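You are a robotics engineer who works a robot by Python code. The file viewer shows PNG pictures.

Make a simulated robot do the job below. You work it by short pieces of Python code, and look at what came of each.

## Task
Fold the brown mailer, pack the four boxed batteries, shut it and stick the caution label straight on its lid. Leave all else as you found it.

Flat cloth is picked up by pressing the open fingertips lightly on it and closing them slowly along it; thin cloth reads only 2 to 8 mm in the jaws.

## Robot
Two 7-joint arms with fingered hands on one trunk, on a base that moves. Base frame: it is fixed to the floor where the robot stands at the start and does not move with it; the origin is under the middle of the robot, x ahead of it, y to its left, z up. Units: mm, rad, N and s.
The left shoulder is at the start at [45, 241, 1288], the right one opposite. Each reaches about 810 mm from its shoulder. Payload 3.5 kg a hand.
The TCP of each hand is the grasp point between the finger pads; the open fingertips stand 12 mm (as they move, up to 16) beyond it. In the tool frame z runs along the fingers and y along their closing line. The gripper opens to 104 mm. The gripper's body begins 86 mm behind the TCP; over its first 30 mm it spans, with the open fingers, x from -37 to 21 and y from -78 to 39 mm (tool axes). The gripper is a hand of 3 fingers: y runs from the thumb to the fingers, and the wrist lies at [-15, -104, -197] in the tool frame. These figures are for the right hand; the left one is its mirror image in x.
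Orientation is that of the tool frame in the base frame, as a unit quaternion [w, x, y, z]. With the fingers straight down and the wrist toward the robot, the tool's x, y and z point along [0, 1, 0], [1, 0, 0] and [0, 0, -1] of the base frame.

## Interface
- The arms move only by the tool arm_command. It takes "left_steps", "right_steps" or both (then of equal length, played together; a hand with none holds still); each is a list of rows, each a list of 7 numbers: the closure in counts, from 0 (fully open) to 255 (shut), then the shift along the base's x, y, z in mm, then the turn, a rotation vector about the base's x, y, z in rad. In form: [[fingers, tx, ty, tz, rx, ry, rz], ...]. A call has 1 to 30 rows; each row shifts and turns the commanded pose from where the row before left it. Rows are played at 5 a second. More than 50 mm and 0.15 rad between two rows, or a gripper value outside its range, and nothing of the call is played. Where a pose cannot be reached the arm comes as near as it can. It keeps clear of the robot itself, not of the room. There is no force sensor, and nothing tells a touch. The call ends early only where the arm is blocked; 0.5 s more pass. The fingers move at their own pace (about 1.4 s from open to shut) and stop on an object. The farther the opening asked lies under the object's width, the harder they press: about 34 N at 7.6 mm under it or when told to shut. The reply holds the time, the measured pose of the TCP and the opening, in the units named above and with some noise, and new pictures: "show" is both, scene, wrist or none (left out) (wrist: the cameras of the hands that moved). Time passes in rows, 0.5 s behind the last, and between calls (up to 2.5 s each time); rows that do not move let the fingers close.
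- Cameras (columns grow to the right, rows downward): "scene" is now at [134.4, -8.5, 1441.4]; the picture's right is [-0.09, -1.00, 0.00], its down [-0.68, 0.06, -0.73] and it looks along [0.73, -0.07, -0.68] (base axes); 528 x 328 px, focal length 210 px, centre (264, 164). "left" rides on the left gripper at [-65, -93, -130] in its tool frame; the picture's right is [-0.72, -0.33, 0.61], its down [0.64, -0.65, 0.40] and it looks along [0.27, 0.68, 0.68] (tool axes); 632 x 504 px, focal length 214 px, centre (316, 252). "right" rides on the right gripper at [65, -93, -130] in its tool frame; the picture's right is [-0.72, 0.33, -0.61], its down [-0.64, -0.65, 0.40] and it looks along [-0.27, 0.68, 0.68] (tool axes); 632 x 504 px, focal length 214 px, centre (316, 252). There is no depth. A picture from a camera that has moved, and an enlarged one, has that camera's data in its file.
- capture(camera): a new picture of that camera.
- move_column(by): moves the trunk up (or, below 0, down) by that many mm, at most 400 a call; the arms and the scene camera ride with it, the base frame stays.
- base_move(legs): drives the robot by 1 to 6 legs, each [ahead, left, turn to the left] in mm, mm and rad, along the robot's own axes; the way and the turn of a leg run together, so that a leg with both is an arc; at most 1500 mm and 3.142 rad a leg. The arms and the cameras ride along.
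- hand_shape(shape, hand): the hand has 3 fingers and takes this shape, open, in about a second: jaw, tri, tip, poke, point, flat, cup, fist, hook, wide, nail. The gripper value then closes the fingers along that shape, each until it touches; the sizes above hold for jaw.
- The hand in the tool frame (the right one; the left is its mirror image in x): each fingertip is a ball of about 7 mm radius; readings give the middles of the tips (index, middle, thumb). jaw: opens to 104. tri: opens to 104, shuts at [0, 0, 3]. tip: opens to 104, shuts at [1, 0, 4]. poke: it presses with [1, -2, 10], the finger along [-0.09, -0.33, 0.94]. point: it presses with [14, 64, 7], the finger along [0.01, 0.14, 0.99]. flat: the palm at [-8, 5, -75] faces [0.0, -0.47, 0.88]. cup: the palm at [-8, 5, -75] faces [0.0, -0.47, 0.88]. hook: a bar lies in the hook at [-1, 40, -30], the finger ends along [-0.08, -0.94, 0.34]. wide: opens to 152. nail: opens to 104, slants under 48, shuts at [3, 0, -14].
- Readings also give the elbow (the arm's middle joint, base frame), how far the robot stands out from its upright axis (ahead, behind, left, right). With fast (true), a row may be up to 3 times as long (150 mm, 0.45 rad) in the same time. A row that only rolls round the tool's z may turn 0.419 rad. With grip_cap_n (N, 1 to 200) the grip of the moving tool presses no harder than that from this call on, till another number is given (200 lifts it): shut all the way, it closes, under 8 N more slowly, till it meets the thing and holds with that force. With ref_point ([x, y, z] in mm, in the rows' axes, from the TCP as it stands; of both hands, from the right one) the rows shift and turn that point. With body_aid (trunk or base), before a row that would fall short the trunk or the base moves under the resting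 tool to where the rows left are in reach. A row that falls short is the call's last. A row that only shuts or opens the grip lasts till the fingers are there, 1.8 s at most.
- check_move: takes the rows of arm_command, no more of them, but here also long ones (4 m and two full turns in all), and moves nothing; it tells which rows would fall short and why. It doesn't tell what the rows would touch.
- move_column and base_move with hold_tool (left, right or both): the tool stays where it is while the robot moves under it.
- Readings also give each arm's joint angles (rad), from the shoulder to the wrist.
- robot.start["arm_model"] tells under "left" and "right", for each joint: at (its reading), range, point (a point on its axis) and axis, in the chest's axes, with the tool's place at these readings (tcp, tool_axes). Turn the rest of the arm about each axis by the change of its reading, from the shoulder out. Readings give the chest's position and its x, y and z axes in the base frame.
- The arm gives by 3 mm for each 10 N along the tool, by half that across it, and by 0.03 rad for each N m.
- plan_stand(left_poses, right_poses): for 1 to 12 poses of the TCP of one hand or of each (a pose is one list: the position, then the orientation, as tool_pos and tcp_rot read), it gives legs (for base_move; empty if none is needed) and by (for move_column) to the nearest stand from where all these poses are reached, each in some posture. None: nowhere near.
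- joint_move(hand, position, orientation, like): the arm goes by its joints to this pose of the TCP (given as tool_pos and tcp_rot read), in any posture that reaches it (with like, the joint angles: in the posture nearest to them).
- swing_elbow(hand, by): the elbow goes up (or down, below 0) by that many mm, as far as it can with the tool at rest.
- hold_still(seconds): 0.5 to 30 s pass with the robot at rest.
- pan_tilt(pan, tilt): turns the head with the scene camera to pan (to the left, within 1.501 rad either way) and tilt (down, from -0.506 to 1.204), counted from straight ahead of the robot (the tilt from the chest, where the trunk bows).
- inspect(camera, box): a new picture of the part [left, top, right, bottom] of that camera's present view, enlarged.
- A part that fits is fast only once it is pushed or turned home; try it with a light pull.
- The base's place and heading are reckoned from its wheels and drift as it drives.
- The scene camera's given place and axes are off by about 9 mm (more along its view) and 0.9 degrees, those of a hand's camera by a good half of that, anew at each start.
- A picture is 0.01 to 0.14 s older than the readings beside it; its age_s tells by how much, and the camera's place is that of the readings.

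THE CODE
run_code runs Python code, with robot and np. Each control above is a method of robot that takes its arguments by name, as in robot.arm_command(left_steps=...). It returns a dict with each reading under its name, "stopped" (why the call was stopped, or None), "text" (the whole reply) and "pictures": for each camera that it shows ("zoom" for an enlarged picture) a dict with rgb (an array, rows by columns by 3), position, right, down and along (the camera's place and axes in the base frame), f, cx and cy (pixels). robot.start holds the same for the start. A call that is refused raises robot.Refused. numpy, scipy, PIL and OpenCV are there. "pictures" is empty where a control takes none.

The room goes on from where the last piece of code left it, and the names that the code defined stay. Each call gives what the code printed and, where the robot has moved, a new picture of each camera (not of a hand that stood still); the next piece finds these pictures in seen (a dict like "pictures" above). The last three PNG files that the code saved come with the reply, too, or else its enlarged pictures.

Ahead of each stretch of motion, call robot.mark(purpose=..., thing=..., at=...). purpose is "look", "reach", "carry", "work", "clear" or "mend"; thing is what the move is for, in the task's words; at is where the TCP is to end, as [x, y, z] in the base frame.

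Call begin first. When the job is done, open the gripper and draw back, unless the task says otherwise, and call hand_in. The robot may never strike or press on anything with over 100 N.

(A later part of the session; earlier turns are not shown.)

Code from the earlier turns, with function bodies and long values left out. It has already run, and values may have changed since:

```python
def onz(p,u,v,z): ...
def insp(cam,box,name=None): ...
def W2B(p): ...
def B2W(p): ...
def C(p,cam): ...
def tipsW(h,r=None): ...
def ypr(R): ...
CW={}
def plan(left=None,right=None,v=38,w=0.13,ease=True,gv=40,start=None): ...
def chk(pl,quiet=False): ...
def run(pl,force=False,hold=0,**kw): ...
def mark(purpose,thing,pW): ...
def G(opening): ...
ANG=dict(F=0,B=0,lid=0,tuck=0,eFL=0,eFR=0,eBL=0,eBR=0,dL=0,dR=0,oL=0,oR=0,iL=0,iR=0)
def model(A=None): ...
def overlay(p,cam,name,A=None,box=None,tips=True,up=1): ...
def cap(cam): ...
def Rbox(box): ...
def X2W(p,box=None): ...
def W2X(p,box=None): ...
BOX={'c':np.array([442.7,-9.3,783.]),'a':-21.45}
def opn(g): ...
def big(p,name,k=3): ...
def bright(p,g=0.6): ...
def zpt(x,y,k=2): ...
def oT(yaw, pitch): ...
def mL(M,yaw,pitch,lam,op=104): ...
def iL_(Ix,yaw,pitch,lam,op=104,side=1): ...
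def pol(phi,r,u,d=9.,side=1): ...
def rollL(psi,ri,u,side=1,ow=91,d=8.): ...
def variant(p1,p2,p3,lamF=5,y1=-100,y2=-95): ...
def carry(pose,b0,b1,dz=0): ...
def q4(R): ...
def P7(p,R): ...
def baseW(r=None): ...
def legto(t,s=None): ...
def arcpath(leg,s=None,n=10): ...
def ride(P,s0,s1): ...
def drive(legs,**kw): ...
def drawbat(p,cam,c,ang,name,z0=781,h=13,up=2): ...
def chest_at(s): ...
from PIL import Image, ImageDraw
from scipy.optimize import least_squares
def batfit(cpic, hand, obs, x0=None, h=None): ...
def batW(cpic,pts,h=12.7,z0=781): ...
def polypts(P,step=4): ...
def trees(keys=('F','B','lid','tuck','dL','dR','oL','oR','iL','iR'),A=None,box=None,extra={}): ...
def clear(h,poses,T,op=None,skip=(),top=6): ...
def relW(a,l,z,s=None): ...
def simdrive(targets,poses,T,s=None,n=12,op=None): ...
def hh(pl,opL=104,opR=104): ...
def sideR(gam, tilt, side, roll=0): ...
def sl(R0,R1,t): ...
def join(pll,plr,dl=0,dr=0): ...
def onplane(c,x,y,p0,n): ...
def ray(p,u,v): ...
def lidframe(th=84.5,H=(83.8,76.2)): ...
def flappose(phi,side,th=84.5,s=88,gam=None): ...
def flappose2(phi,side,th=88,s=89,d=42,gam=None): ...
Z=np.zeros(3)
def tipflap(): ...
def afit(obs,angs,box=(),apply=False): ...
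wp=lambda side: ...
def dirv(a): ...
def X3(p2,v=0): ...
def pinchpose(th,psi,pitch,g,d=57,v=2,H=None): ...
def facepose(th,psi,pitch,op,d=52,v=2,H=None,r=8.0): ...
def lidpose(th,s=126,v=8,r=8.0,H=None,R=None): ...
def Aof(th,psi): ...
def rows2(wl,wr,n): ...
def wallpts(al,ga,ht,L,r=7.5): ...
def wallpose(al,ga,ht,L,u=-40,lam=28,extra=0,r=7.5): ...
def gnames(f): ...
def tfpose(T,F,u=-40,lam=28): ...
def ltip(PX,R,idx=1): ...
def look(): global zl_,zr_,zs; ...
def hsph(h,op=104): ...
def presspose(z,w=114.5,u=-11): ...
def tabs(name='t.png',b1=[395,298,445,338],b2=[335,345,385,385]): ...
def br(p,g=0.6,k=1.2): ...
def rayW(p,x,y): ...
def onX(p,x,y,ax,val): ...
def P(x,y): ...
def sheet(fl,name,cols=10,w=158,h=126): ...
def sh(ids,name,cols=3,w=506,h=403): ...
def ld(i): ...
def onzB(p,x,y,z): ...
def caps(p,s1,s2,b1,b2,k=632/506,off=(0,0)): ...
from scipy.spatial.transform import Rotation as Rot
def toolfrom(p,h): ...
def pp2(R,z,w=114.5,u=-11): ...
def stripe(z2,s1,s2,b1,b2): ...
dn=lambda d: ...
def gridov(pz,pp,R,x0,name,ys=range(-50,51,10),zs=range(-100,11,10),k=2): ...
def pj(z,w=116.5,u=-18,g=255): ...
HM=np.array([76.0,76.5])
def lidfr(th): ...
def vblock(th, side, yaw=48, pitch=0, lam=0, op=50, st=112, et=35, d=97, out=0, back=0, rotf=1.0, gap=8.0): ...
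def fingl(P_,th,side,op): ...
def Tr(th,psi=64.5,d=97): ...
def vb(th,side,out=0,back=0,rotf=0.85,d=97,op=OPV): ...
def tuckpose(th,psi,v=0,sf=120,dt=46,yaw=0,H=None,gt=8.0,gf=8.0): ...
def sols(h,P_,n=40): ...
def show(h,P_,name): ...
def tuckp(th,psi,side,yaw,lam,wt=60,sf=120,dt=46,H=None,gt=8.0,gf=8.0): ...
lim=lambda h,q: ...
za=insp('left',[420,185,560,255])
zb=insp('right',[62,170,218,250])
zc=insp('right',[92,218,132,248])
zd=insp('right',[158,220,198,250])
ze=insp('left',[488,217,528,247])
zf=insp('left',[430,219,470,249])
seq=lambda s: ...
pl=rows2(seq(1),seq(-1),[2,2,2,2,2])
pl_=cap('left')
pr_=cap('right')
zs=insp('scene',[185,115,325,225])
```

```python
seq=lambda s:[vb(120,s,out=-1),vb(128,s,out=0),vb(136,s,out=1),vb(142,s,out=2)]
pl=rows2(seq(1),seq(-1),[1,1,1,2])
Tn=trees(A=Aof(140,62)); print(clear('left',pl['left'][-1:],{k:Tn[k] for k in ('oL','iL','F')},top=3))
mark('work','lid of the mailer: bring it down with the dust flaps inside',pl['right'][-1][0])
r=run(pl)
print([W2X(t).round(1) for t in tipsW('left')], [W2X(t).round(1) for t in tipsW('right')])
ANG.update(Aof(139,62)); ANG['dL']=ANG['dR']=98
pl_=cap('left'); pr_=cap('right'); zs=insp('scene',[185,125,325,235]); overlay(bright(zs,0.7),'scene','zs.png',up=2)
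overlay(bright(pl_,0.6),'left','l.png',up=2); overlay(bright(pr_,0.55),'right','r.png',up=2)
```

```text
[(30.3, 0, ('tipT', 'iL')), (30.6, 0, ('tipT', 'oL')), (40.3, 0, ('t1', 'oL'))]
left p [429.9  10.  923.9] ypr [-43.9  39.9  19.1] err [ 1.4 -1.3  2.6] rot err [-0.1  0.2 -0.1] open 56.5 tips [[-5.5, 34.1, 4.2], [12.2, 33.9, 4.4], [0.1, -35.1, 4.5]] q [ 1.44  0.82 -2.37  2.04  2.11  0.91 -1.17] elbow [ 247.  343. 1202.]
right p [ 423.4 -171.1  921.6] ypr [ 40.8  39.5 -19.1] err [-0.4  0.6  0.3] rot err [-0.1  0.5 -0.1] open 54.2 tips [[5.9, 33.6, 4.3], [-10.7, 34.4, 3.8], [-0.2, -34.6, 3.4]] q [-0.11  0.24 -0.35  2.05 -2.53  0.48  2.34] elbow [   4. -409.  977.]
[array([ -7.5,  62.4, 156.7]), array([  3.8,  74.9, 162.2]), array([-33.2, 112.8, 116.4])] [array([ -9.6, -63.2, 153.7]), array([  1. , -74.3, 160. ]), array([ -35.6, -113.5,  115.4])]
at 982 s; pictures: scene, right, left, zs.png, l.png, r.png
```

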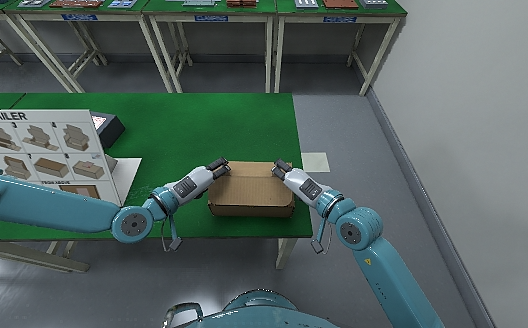

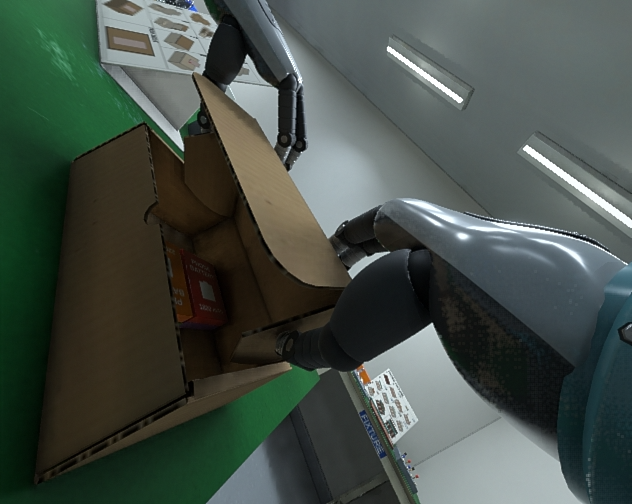

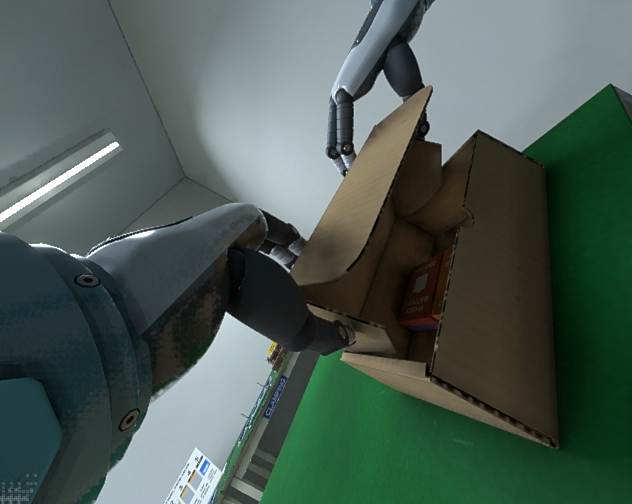

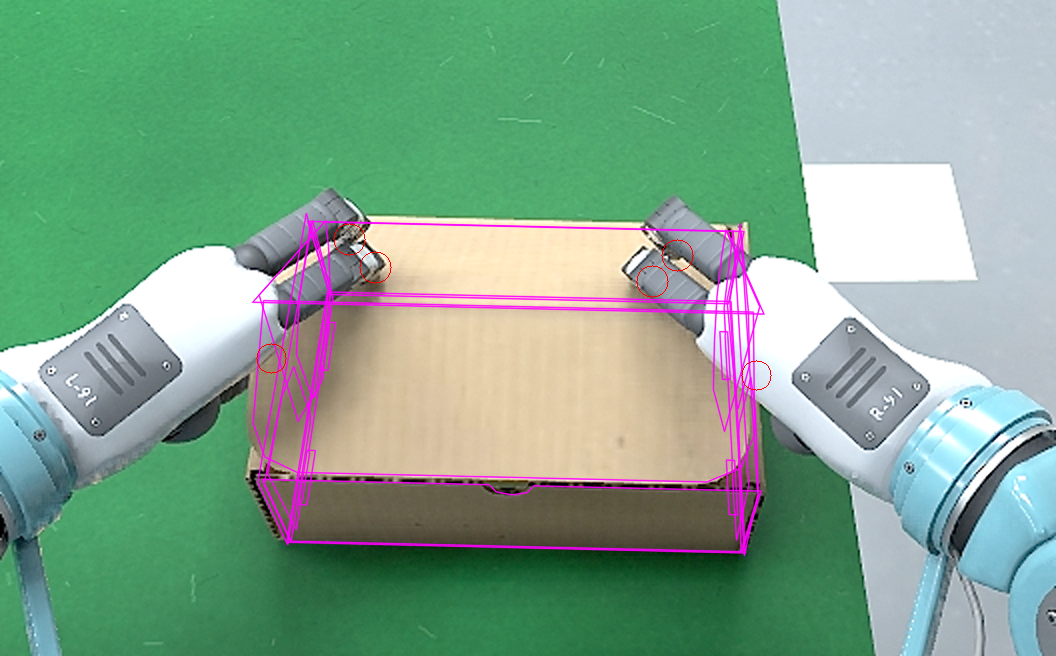

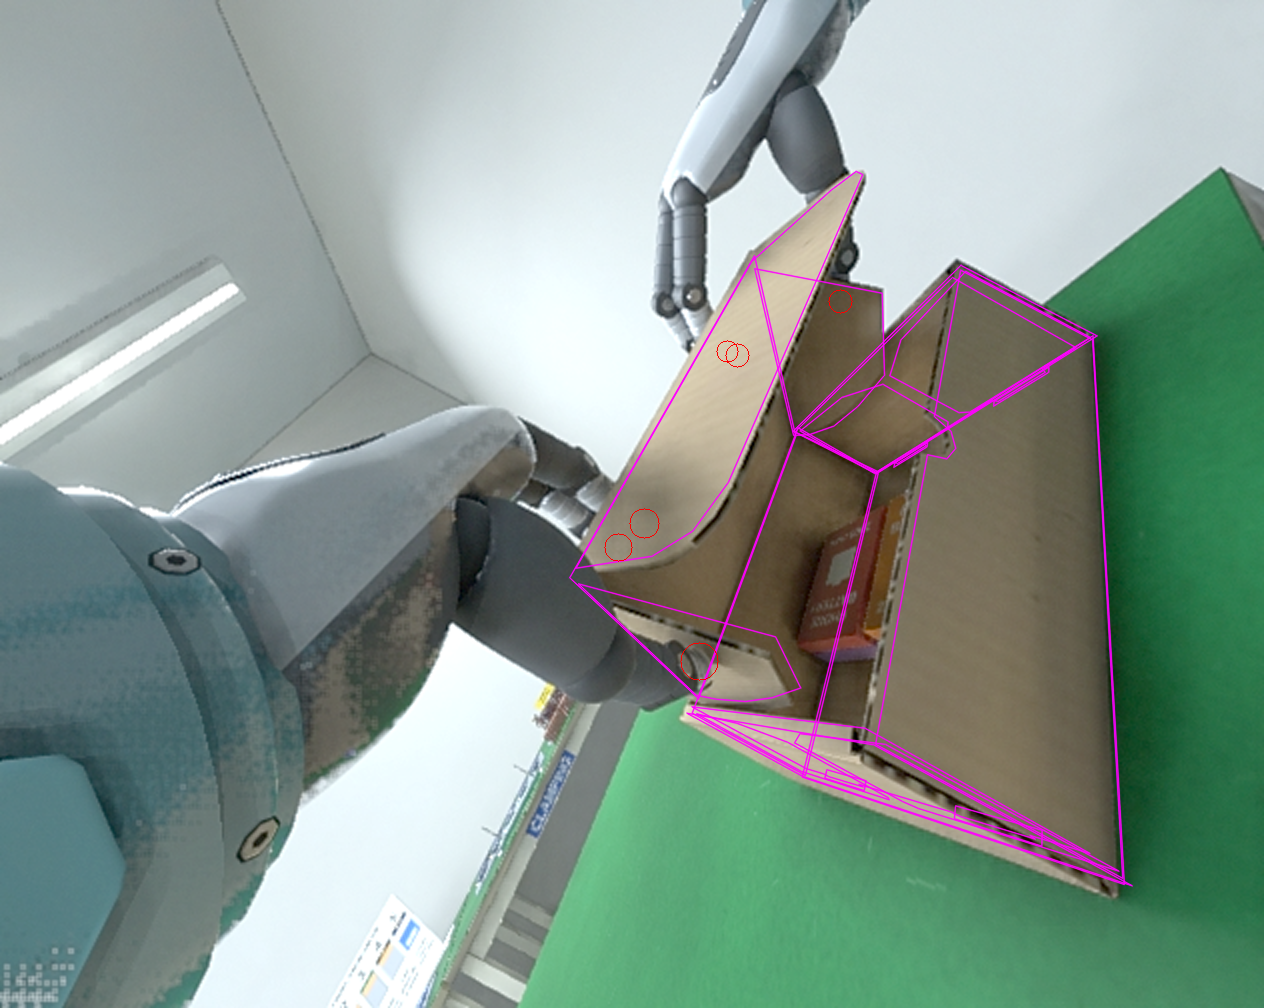

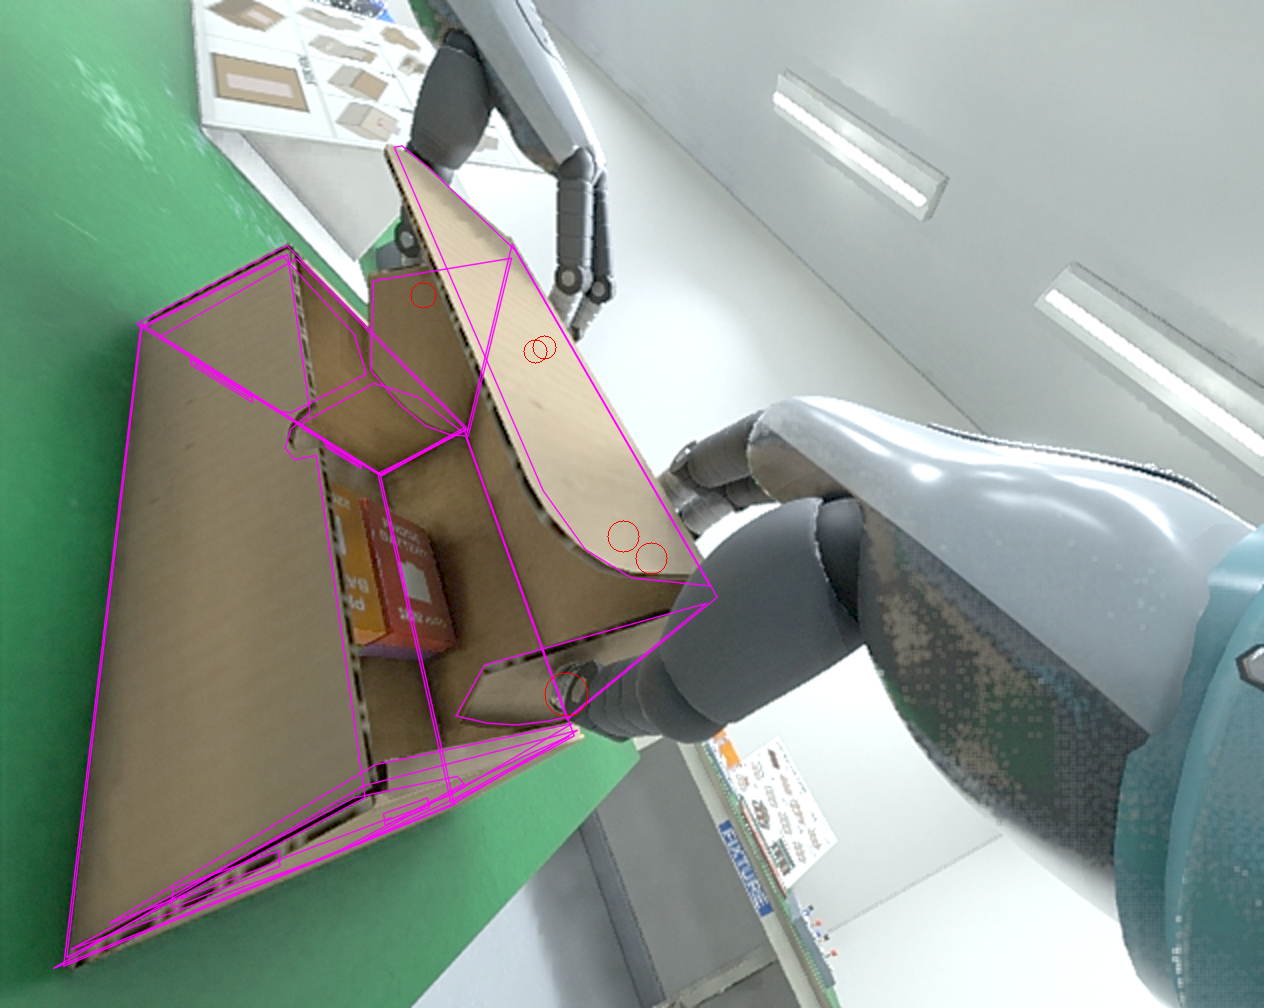

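```python
cl_=C(pl_,'left'); cr_=C(pr_,'right'); cs_=C(zs,'scene')
A_,B_=afit([(cl_,Z,(752,253),'lid',1),(cr_,Z,(512,243),'lid',2),(cl_,Z,(883,290),'dR',5),(cr_,Z,(371,278),'dL',5),(cl_,Z,(862,174),'tuck',2),(cr_,Z,(390,148),'tuck',5),(cl_,Z,(696,541),'tuck',4),(cr_,Z,(540,512),'tuck',3),
 (cl_,Z,(857,752),'F',7),(cr_,Z,(377,795),'F',1),(cl_,Z,(957,263),'F',1),(cr_,Z,(291,248),'F',7),(cl_,Z,(1094,337),None,[-78.5,-121,-2]),(cr_,Z,(141,325),None,[-78.5,121,-2])],['lid','tuck','dL','dR','F'],['u','v','a'])
def thumbX(P_): return W2X(P_[0]+P_[1].apply([0,-(opn(P_[2])/2+8),2.5]))
def bythumb(t,R,op): return X2W(t)-R.apply([0,-(op/2+8),2.5]),R,G(op)
tp=lambda th,ps,gt=8,gf=8,dt=40:tuckp(th,ps,1,35,-35,wt=62,sf=118,dt=dt,gt=gt,gf=gf)
for t,p in ((139,62),(140,85),(144,107),(152,107),(160,103)):
    P_=tp(t,p); print(t,p,thumbX(P_).round(0),ypr(P_[1]).round(0),round(opn(P_[2])),clear('left',[P_],trees(A=Aof(t,p)),skip=('tipT','tipI'),top=3))
print(ypr(CW['left'][1]).round(0))
```

```text
{'lid': 47.9, 'tuck': 63.5, 'dL': 94.9, 'dR': 93.9, 'F': 89.9, 'u': 450.1, 'v': -79.1, 'a': -1.9} res [  1.6   3.   -1.1   1.3   1.4   0.7  -0.    0.   -1.9   2.5   4.8   2.4   9.1 -10.9  -2.7  -5.1   4.5   0.   -5.   -2.7   2.5   5.8  -1.    4.1   2.8   0.7  -0.1  -1.5]
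139 62 [-77.  62. 167.] [-33.  -6. -38.] 77 [(2.6, 0, ('tipM', 'lid')), (10.0, 0, ('t1', 'tuck')), (16.4, 0, ('f1', 'lid'))]
140 85 [-72.  62. 150.] [-41.   8. -30.] 65 [(2.3, 0, ('tipM', 'lid')), (7.8, 0, ('t1', 'tuck')), (16.1, 0, ('f1', 'lid'))]
144 107 [-65.  62. 129.] [-46.  21. -19.] 55 [(4.2, 0, ('tipM', 'lid')), (5.7, 0, ('t1', 'tuck')), (12.4, 0, ('t1', 'lid'))]
152 107 [-71.  62. 109.] [-48.  27. -13.] 55 [(4.1, 0, ('tipM', 'lid')), (5.7, 0, ('t1', 'tuck')), (12.4, 0, ('t1', 'lid'))]
160 103 [-77.  62.  89.] [-49.  31.  -9.] 57 [(3.7, 0, ('tipM', 'lid')), (6.1, 0, ('t1', 'tuck')), (13.1, 0, ('t1', 'lid'))]
[-44.  40.  19.]
at 982 s; pictures: none, as the robot has not moved
```

```python
BOX['c']=BOX['c']+np.array([0.8,0.5,0])
Rc=CW['left'][1]; Rf=tp(145,107)[1]
def tth(th,ps,dt=40,gt=8,w=62): return X3(HM+149*dirv(th)+dt*dirv(th+ps)+gt*dirv(th+ps-90),w)
A=[bythumb([-42,128,136],sl(Rc,Rf,0.3),55),bythumb([-62,127,178],sl(Rc,Rf,0.7),55),bythumb([-76,85,181],Rf,55),bythumb(tth(139.5,63,gt=10),Rf,55)]
Bq=[bythumb(tth(t,p),Rf,55) for t,p in ((139.5,76),(140,88),(141,98),(142.5,108))]
pA=plan(left=A,v=26)['left']; pB=plan(left=Bq,v=11,start={'left':A[-1]})['left']
print(len(pA),len(pB),clear('left',pA,trees(A=Aof(139.5,63.5)),top=5))
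print([clear('left',[b],trees(A=Aof(t,p)),skip=('tipT',),top=2) for b,(t,p) in zip(Bq,((139.5,76),(140,88),(141,98),(142.5,108)))])
pl={'left':pA+pB}; print(hh({'left':pl['left'],'right':[CW['right']]*len(pl['left'])},55,55)); chk(pl)
```

```text
8 5 [(0.5, 0, ('tipI', 'lid')), (4.3, 7, ('tipT', 'tuck')), (6.8, 0, ('f1', 'lid')), (10.0, 0, ('tipT', 'dL')), (11.6, 0, ('tipM', 'lid'))]
[[(6.9, 0, ('tipI', 'tuck')), (7.7, 0, ('tipI', 'lid'))], [(4.7, 0, ('tipI', 'lid')), (7.2, 0, ('tipI', 'tuck'))], [(3.4, 0, ('tipI', 'lid')), (6.5, 0, ('tipM', 'lid'))], [(3.0, 0, ('tipI', 'lid')), (5.8, 0, ('tipM', 'lid'))]]
(66.8, 11, 'tipI', 'f1')
check: every row is in reach
left fingertips at the last pose, as now bent (base frame): [[604.0, -536.0, 943.0], [613.0, -523.0, 938.0], [549.0, -502.0, 916.0]]
at 982 s; pictures: scene
```

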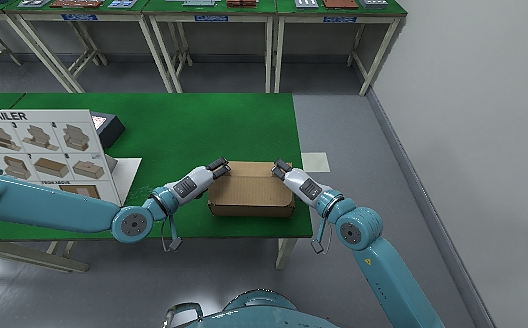

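```python
mark('work','tuck flap of the lid: bend it in',pB[-1][0])
r=run(pl)
print([W2X(t).round(1) for t in tipsW('left')], [W2X(t).round(1) for t in tipsW('right')])
ANG.update(Aof(141,104)); ANG['dL']=88; ANG['dR']=94
pl_=cap('left'); pr_=cap('right')
overlay(bright(pl_,0.6),'left','l.png',up=2); overlay(bright(pr_,0.55),'right','r.png',up=2)
```

```text
left p [412.2 -37.  934. ] ypr [-46.7  21.9 -18.5] err [-1.4 -0.4  3.9] rot err [-0.2  0.5 -0.1] open 54.7 tips [[-5.5, 34.1, 4.2], [12.2, 33.9, 4.4], [-1.9, -37.3, 3.0]] q [ 1.53  0.81 -2.18  1.97  2.52  0.28 -0.82] elbow [ 256.  341. 1232.]
[array([-16.8,  17.1, 161.1]), array([ -5. ,  28.9, 155.3]), array([-67.1,  61.1, 135.8])] [array([-10.2, -63.2, 154.3]), array([  0.4, -74.4, 160.6]), array([ -37.1, -114. ,  115.3])]
at 985 s; pictures: scene, left, l.png, r.png
```

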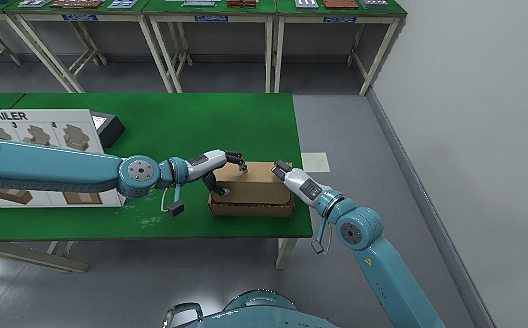

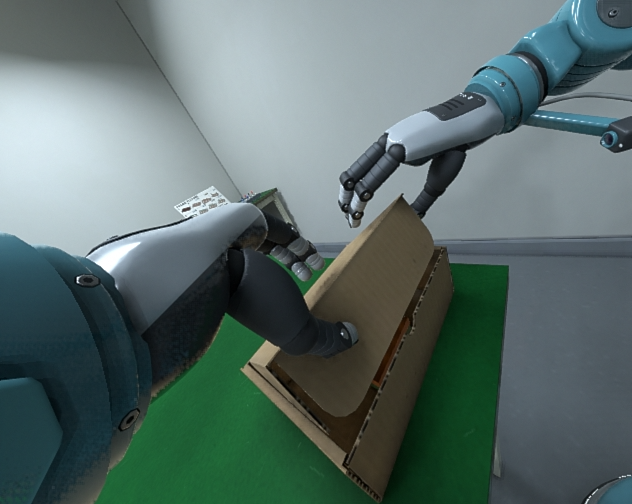

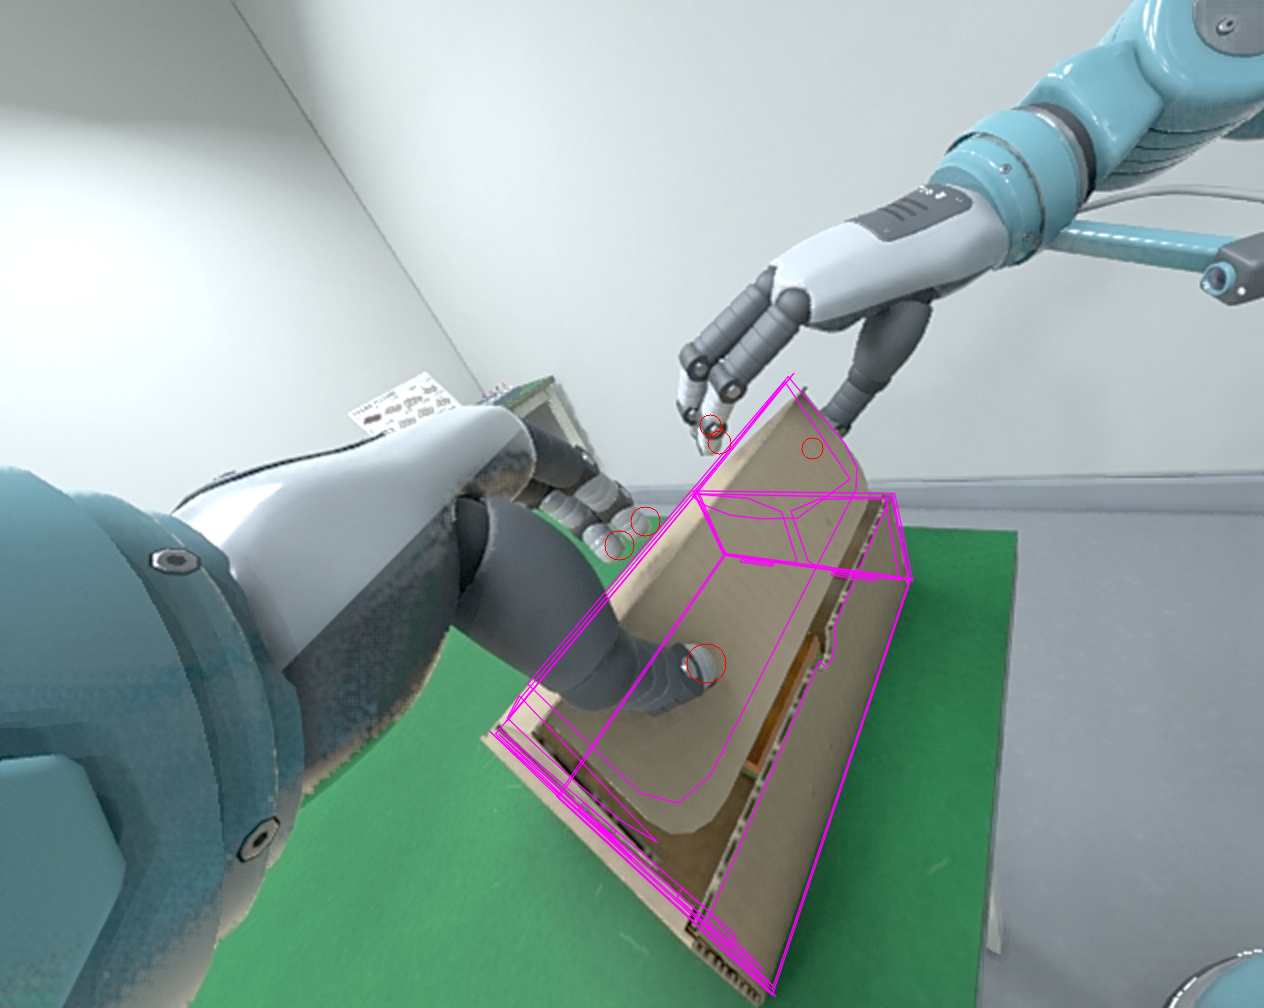

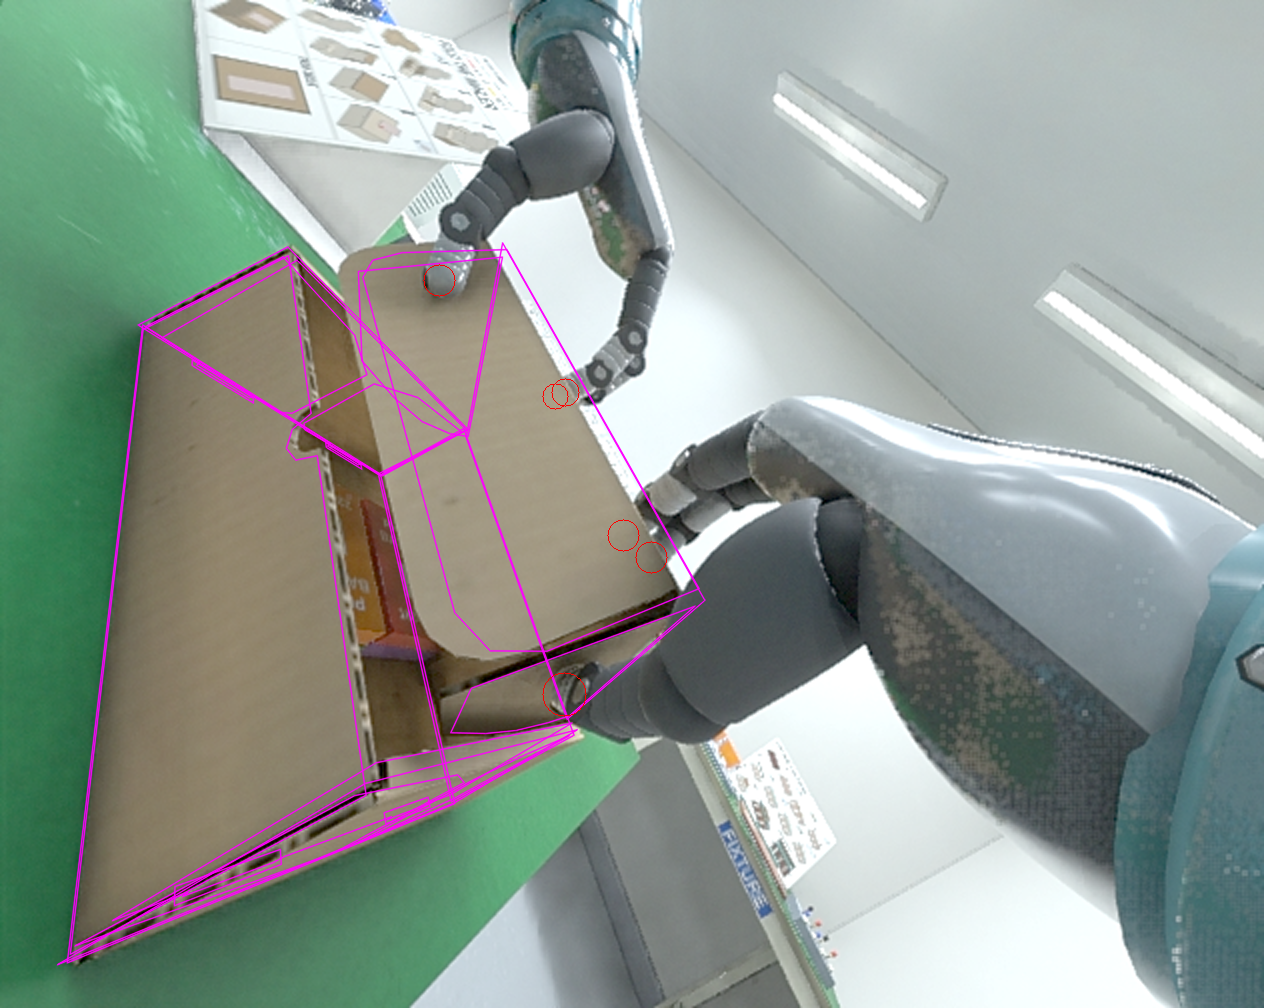

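```python
cl_=C(pl_,'left'); cr_=C(pr_,'right')
def linefit(obsL,obsP,angs):
    A0=dict(ANG)
    def res(x):
        A=dict(A0); A.update(dict(zip(angs,x))); M=model(A); r=[]
        for c,(a,b),key,i,j in obsL:
            P1,P2=X2W(M[key][i]),X2W(M[key][j]); o,d=ray(c,*zpt(a,b)); n=np.cross(P2-P1,d); n/=np.linalg.norm(n); r.append(n@(P1-o))
        return r
    s=least_squares(res,[A0[k] for k in angs]); print(dict(zip(angs,s.x.round(1))),s.fun.round(1)); A=dict(A0); A.update(dict(zip(angs,s.x))); return A
A_=linefit([(cr_,(408,600),'tuck',3,4),(cr_,(345,295),'tuck',3,4),(cr_,(675,588),'tuck',0,7),(cr_,(497,258),'tuck',0,7),(cl_,(745,775),'tuck',3,4),(cl_,(866,500),'tuck',3,4),(cl_,(800,398),'tuck',0,7),(cl_,(625,620),'tuck',0,7)],[],['lid','tuck'])
M=model(A_); print('theta',A_['lid']+A_['B'],'tip',M['tuck'][3].round(1),'radius',np.hypot(M['tuck'][3][0]-M['lid'][0][0],M['tuck'][3][2]-M['lid'][0][2]),'hinge',M['lid'][0].round(1),'front top',M['F'][1].round(1))
for c,pts in ((cr_,[(370,770),(300,300)]),(cl_,[(700,915),(880,510)])):
    for a,b in pts:
        o,d=ray(c,*zpt(a,b)); P=onz(c,*zpt(a,b),783+76.5); print(W2X(P).round(1))
```

```text
{'lid': np.float64(53.5), 'tuck': np.float64(101.1)} [-0.2  1.9  1.6  1.5 -1.6  1.3 -2.6 -1.4]
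theta 145.0694681408933 tip [-74.9 -85.   95.5] radius 151.07649294432144 hinge [  74.8 -109.5   75.7] front top [ -75.8 -118.5   75.5]
[ -74.6 -113.6   76.5]
[-73.9  83.7  76.5]
[-73.5 117.9  76.5]
[ -74.2 -101.2   76.5]
at 985 s; pictures: none, as the robot has not moved
```

```python
HM=np.array([75.3,76.0])
def tq(th,ps,dt=34,gt=5.5,gf=7.5):
    p,R,g=tp(th,ps,gt=gt,gf=gf,dt=dt); return p+np.array([0.8,0,-2.2]),R,g
for t,p in ((146.5,108),(149,109),(153,109),(159,107)):
    P_=tq(t,p); print(t,thumbX(P_).round(1),ypr(P_[1]).round(0),round(opn(P_[2])),round(P_[2]))
print(CW['left'][2])
L=[tq(146.5,106),tq(149,109)]; g_=L[-1][2]; L=[(a,b,g_) for a,b,c in L]
pr0,Rr0,gr0=CW['right']
Rw=[(pr0+[0,-8,2],Rr0,gr0),(pr0+[2,-24,12],Rr0,gr0)]
pl=rows2(L,Rw,[2,2]); pl['left']=[(a,b,g_) for a,b,c in pl['left']]
r=run(pl,hold=1)
print([W2X(t).round(1) for t in tipsW('left')])
ANG.update(Aof(149,108)); ANG['dR']=88
pl_=cap('left'); pr_=cap('right')
overlay(bright(pl_,0.6),'left','l.png',up=2); overlay(bright(pr_,0.55),'right','r.png',up=2)
```

```text
146.5 [-62.5  62.  124.7] [-46.  21. -19.] 47 140
149 [-64.1  62.  118.4] [-47.  23. -17.] 46 142
153 [-66.8  62.  108.5] [-48.  26. -14.] 46 142
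159 [-70.9  62.   93.7] [-48.  30. -10.] 47 139
120.14423076923077
left p [407.9 -34.7 916. ] ypr [-46.7  23.5 -16.8] err [-1.1 -0.8  0.5] rot err [-0.   0.1  0.3] open 34.1 tips [[-5.9, 23.7, 4.1], [10.5, 23.7, 3.3], [0.5, -25.2, 2.7]] q [ 1.45  0.83 -2.14  1.96  2.44  0.31 -0.83] elbow [ 249.  343. 1211.]
right p [ 426.  -195.6  935.2] ypr [ 40.9  39.6 -19.1] err [0.2 0.1 1.9] rot err [-0.1  0.4  0. ] open 54.6 tips [[5.9, 33.6, 4.3], [-10.7, 34.4, 3.8], [0.6, -35.4, 3.0]] q [-0.11  0.3  -0.3   2.1  -2.46  0.51  2.35] elbow [   5. -426.  981.]
[array([-29.2,  25.1, 140.1]), array([-18.1,  36.6, 136.1]), array([-60.6,  58. , 120.9])]
at 986 s; pictures: scene, right, left, l.png, r.png
```

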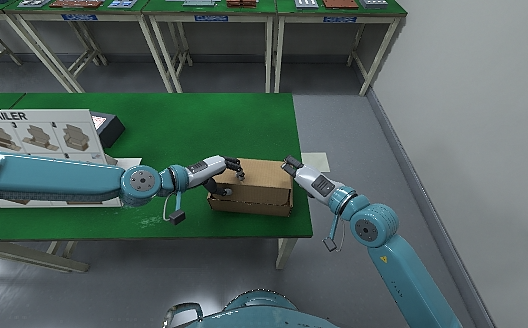

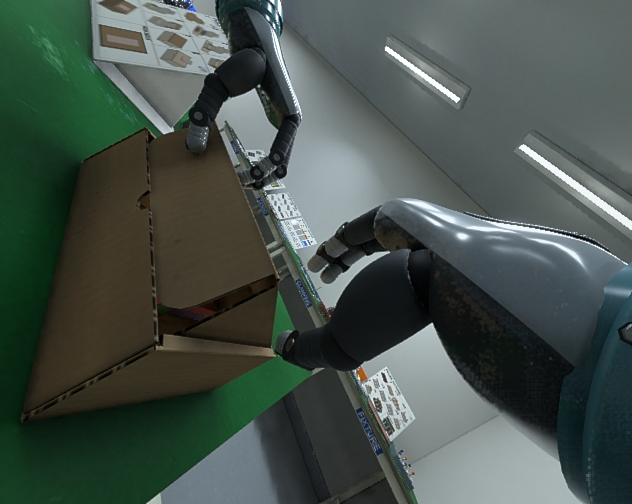

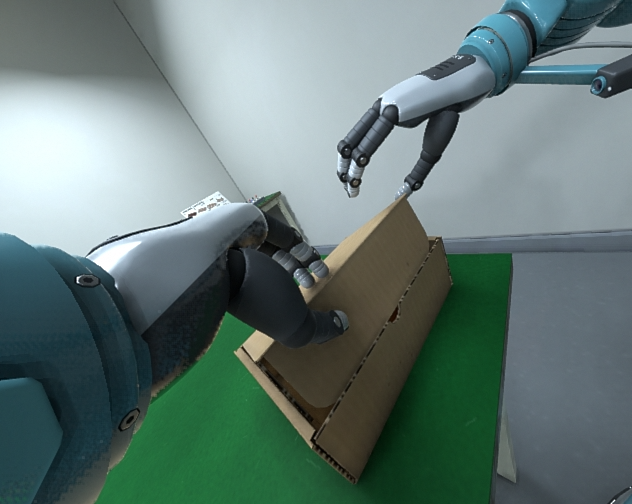

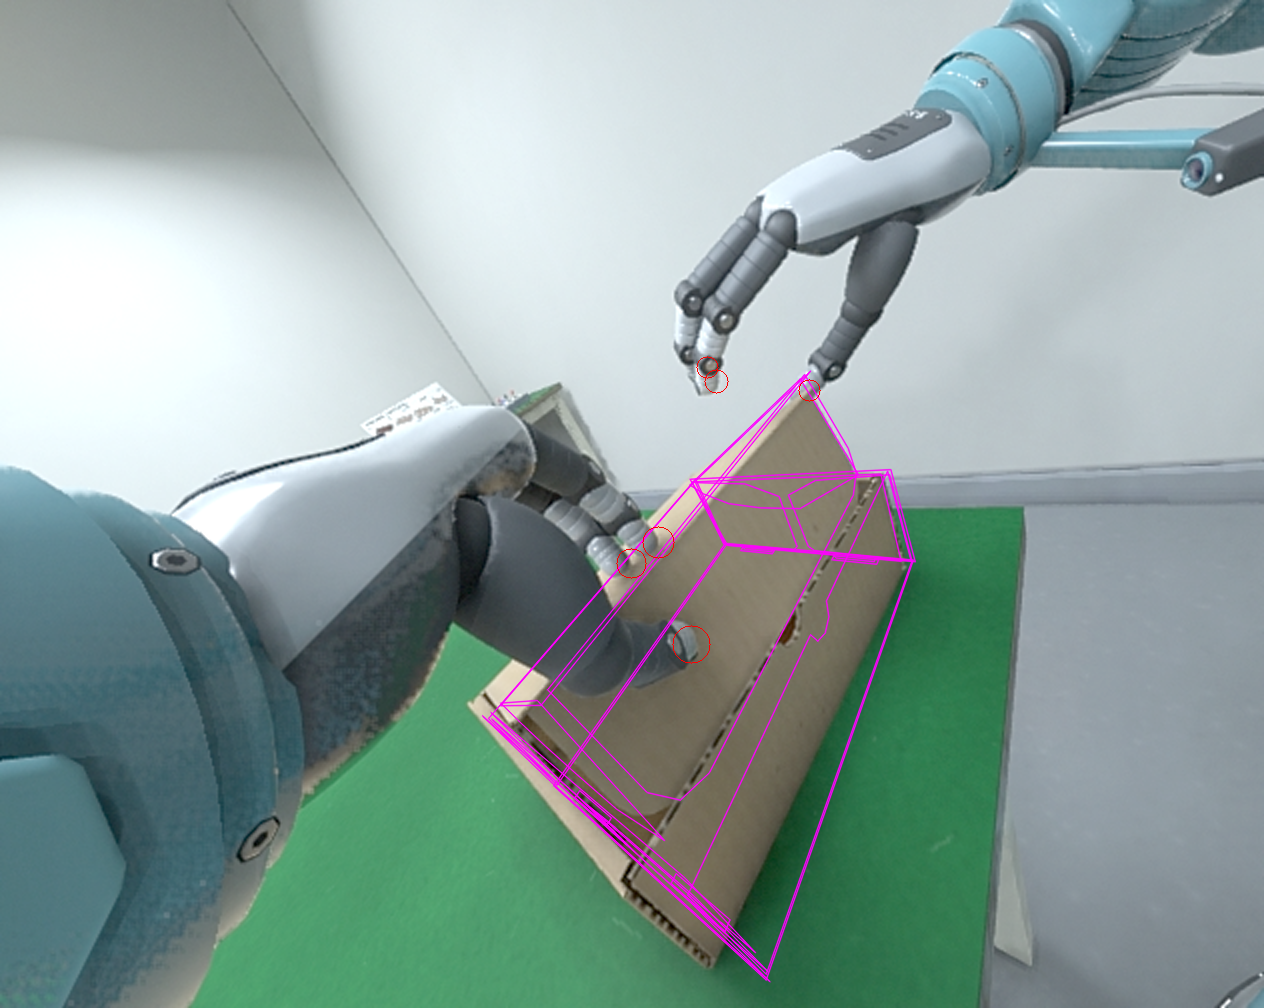

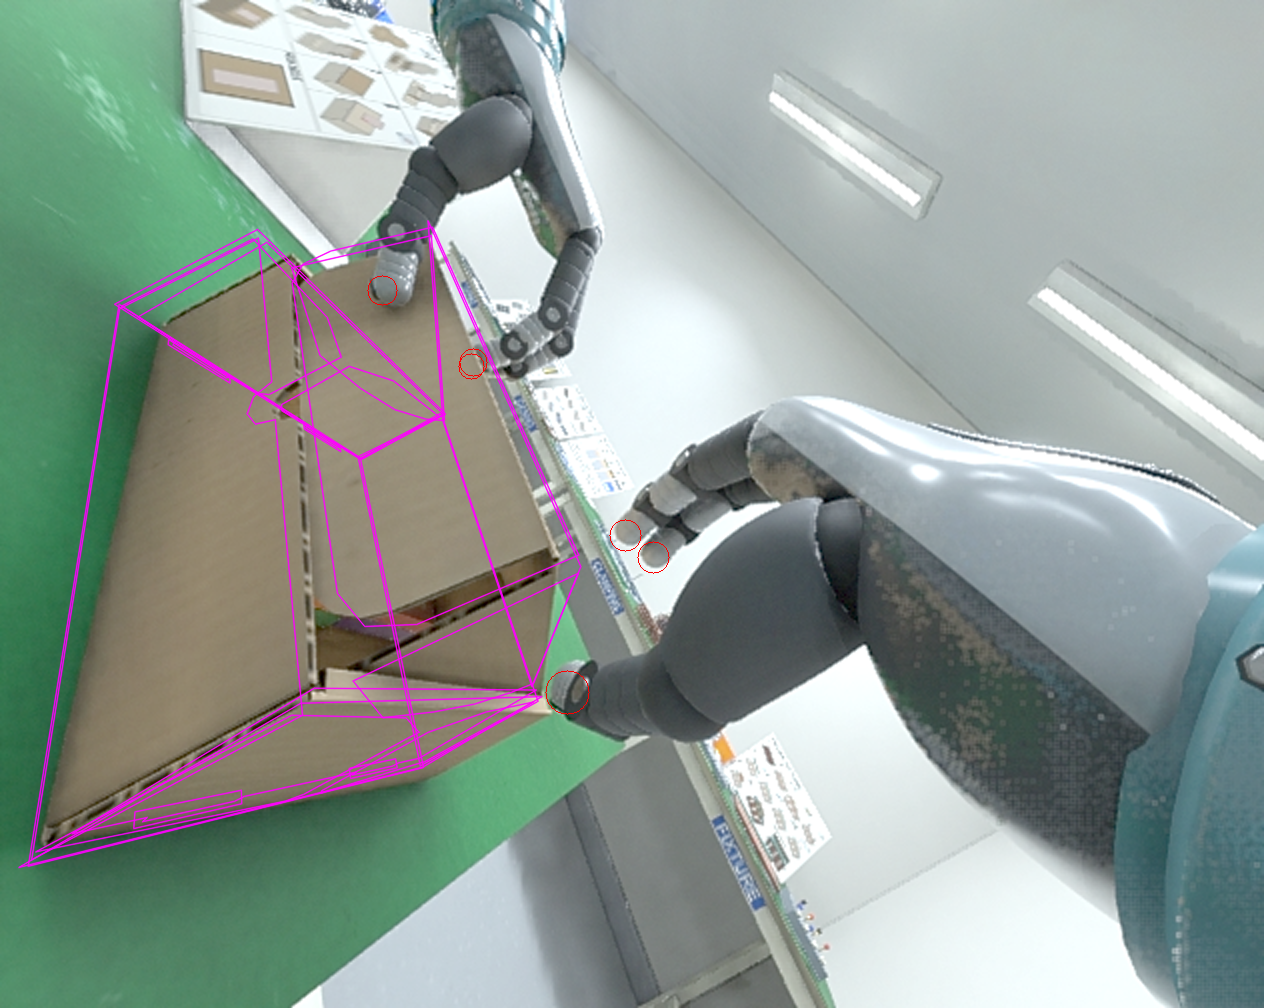

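```python
za=insp('right',[130,270,230,360]); zb=insp('left',[280,370,380,460]); zs=insp('scene',[195,145,315,225])
Image.fromarray(np.hstack([br(za,0.5),br(zb,0.5)])).save('t.png'); big(bright(zs,0.7),'zs.png',2)
cl_=C(pl_,'left'); cr_=C(pr_,'right')
A_,B_=afit([(cl_,Z,(811,390),'lid',1),(cr_,Z,(557,560),'lid',1),(cl_,Z,(628,880),'F',7),(cr_,Z,(314,685),'F',1),(cl_,Z,(880,477),'F',1),(cr_,Z,(296,262),'F',7),(cl_,Z,(907,565),None,[-78.5,-121,-2]),(cr_,Z,(165,324),None,[-78.5,121,-2]),(cl_,Z,(712,965),None,[-78.5,121,-2]),(cr_,Z,(43,843),None,[-78.5,-121,-2]),(cl_,Z,(470,706),None,[78.5,123,77]),(cr_,Z,(551,712),None,[78.5,-123,77])],['lid','F'],['u','v','a'],apply=True)
A_=linefit([(cr_,(330,612),'tuck',0,1),(cr_,(375,617),'tuck',0,1),(cl_,(560,748),'tuck',6,7),(cl_,(640,810),'tuck',6,7)],[],['tuck'])
```

```text
{'lid': 60.9, 'F': 89.8, 'u': 461.9, 'v': -78.7, 'a': -5.5} res [-1.2 -0.9 -1.6  0.5  2.3 -1.  -1.4  0.3 -1.5  0.8 -2.2  2.6 -0.8  2.4 -1.2  2.2  2.3 -0.  -0.3 -3.6 -0.2 -1.9 -1.9  0.9]
{'tuck': np.float64(94.9)} [ 2.2 -3.  -1.7  2.6]
at 986 s; pictures: t.png, zs.png
```

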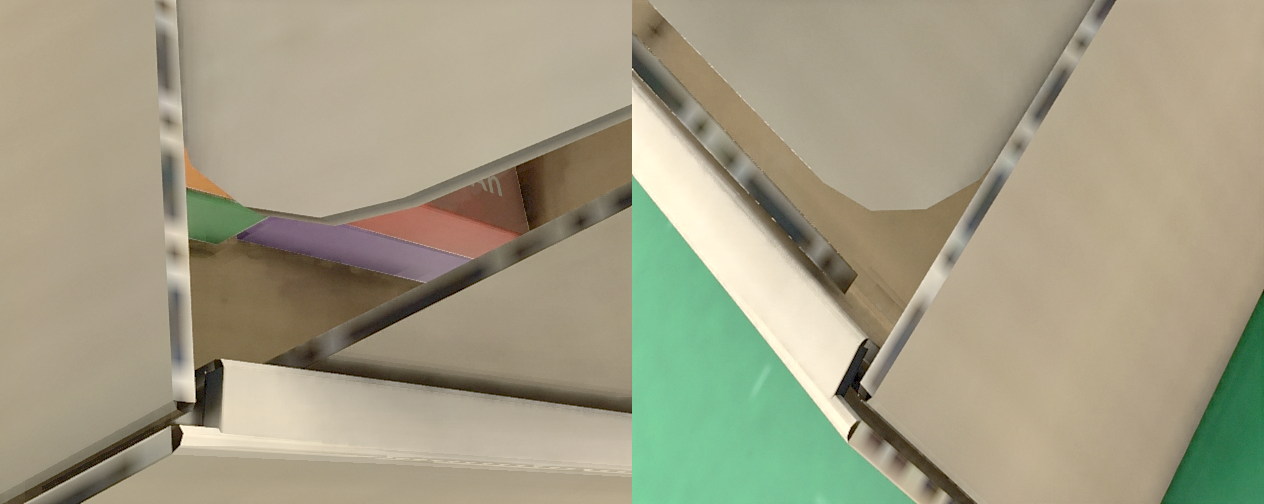

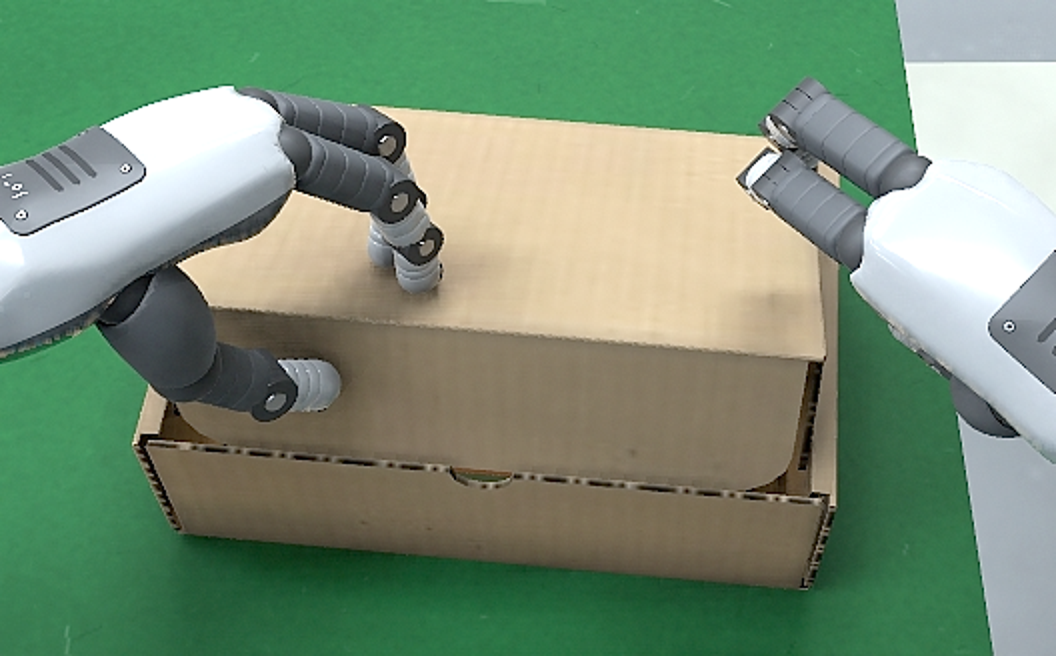

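```python
def rotH(P_,deg):
    Hc=X2W(X3(HM)); Rr=Rot.from_rotvec(-np.radians(deg)*Rbox(BOX).apply([0,1,0]))
    return Hc+Rr.apply(P_[0]-Hc),Rr*P_[1],P_[2]
P0=CW['left']
mark('work','lid of the mailer: shut it',rotH(P0,28)[0])
pl={'left':[rotH(P0,d) for d in (2,5,8,10)]}
r=run(pl)
print([W2X(t).round(1) for t in tipsW('left')])
ANG.update(Aof(162.5,100))
pl_=cap('left'); pr_=cap('right')
overlay(bright(pl_,0.6),'left','l.png',up=2); overlay(bright(pr_,0.55),'right','r.png',up=2)
```

```text
left p [402.  -34.4 895.1] ypr [-48.9  31.1 -10. ] err [ 0.8 -1.2  3.4] rot err [ 0.  -0.  -0.2] open 33.6 tips [[-6.3, 23.2, 4.6], [11.3, 24.1, 4.3], [0.5, -25.2, 2.7]] q [ 1.22  0.86 -2.03  1.93  2.13  0.42 -0.81] elbow [ 228.  346. 1168.]
[array([-51. ,  19.6, 121.1]), array([-38.6,  31.9, 118.8]), array([-80. ,  50.7,  96.9])]
at 988 s; pictures: scene, left, l.png, r.png
```

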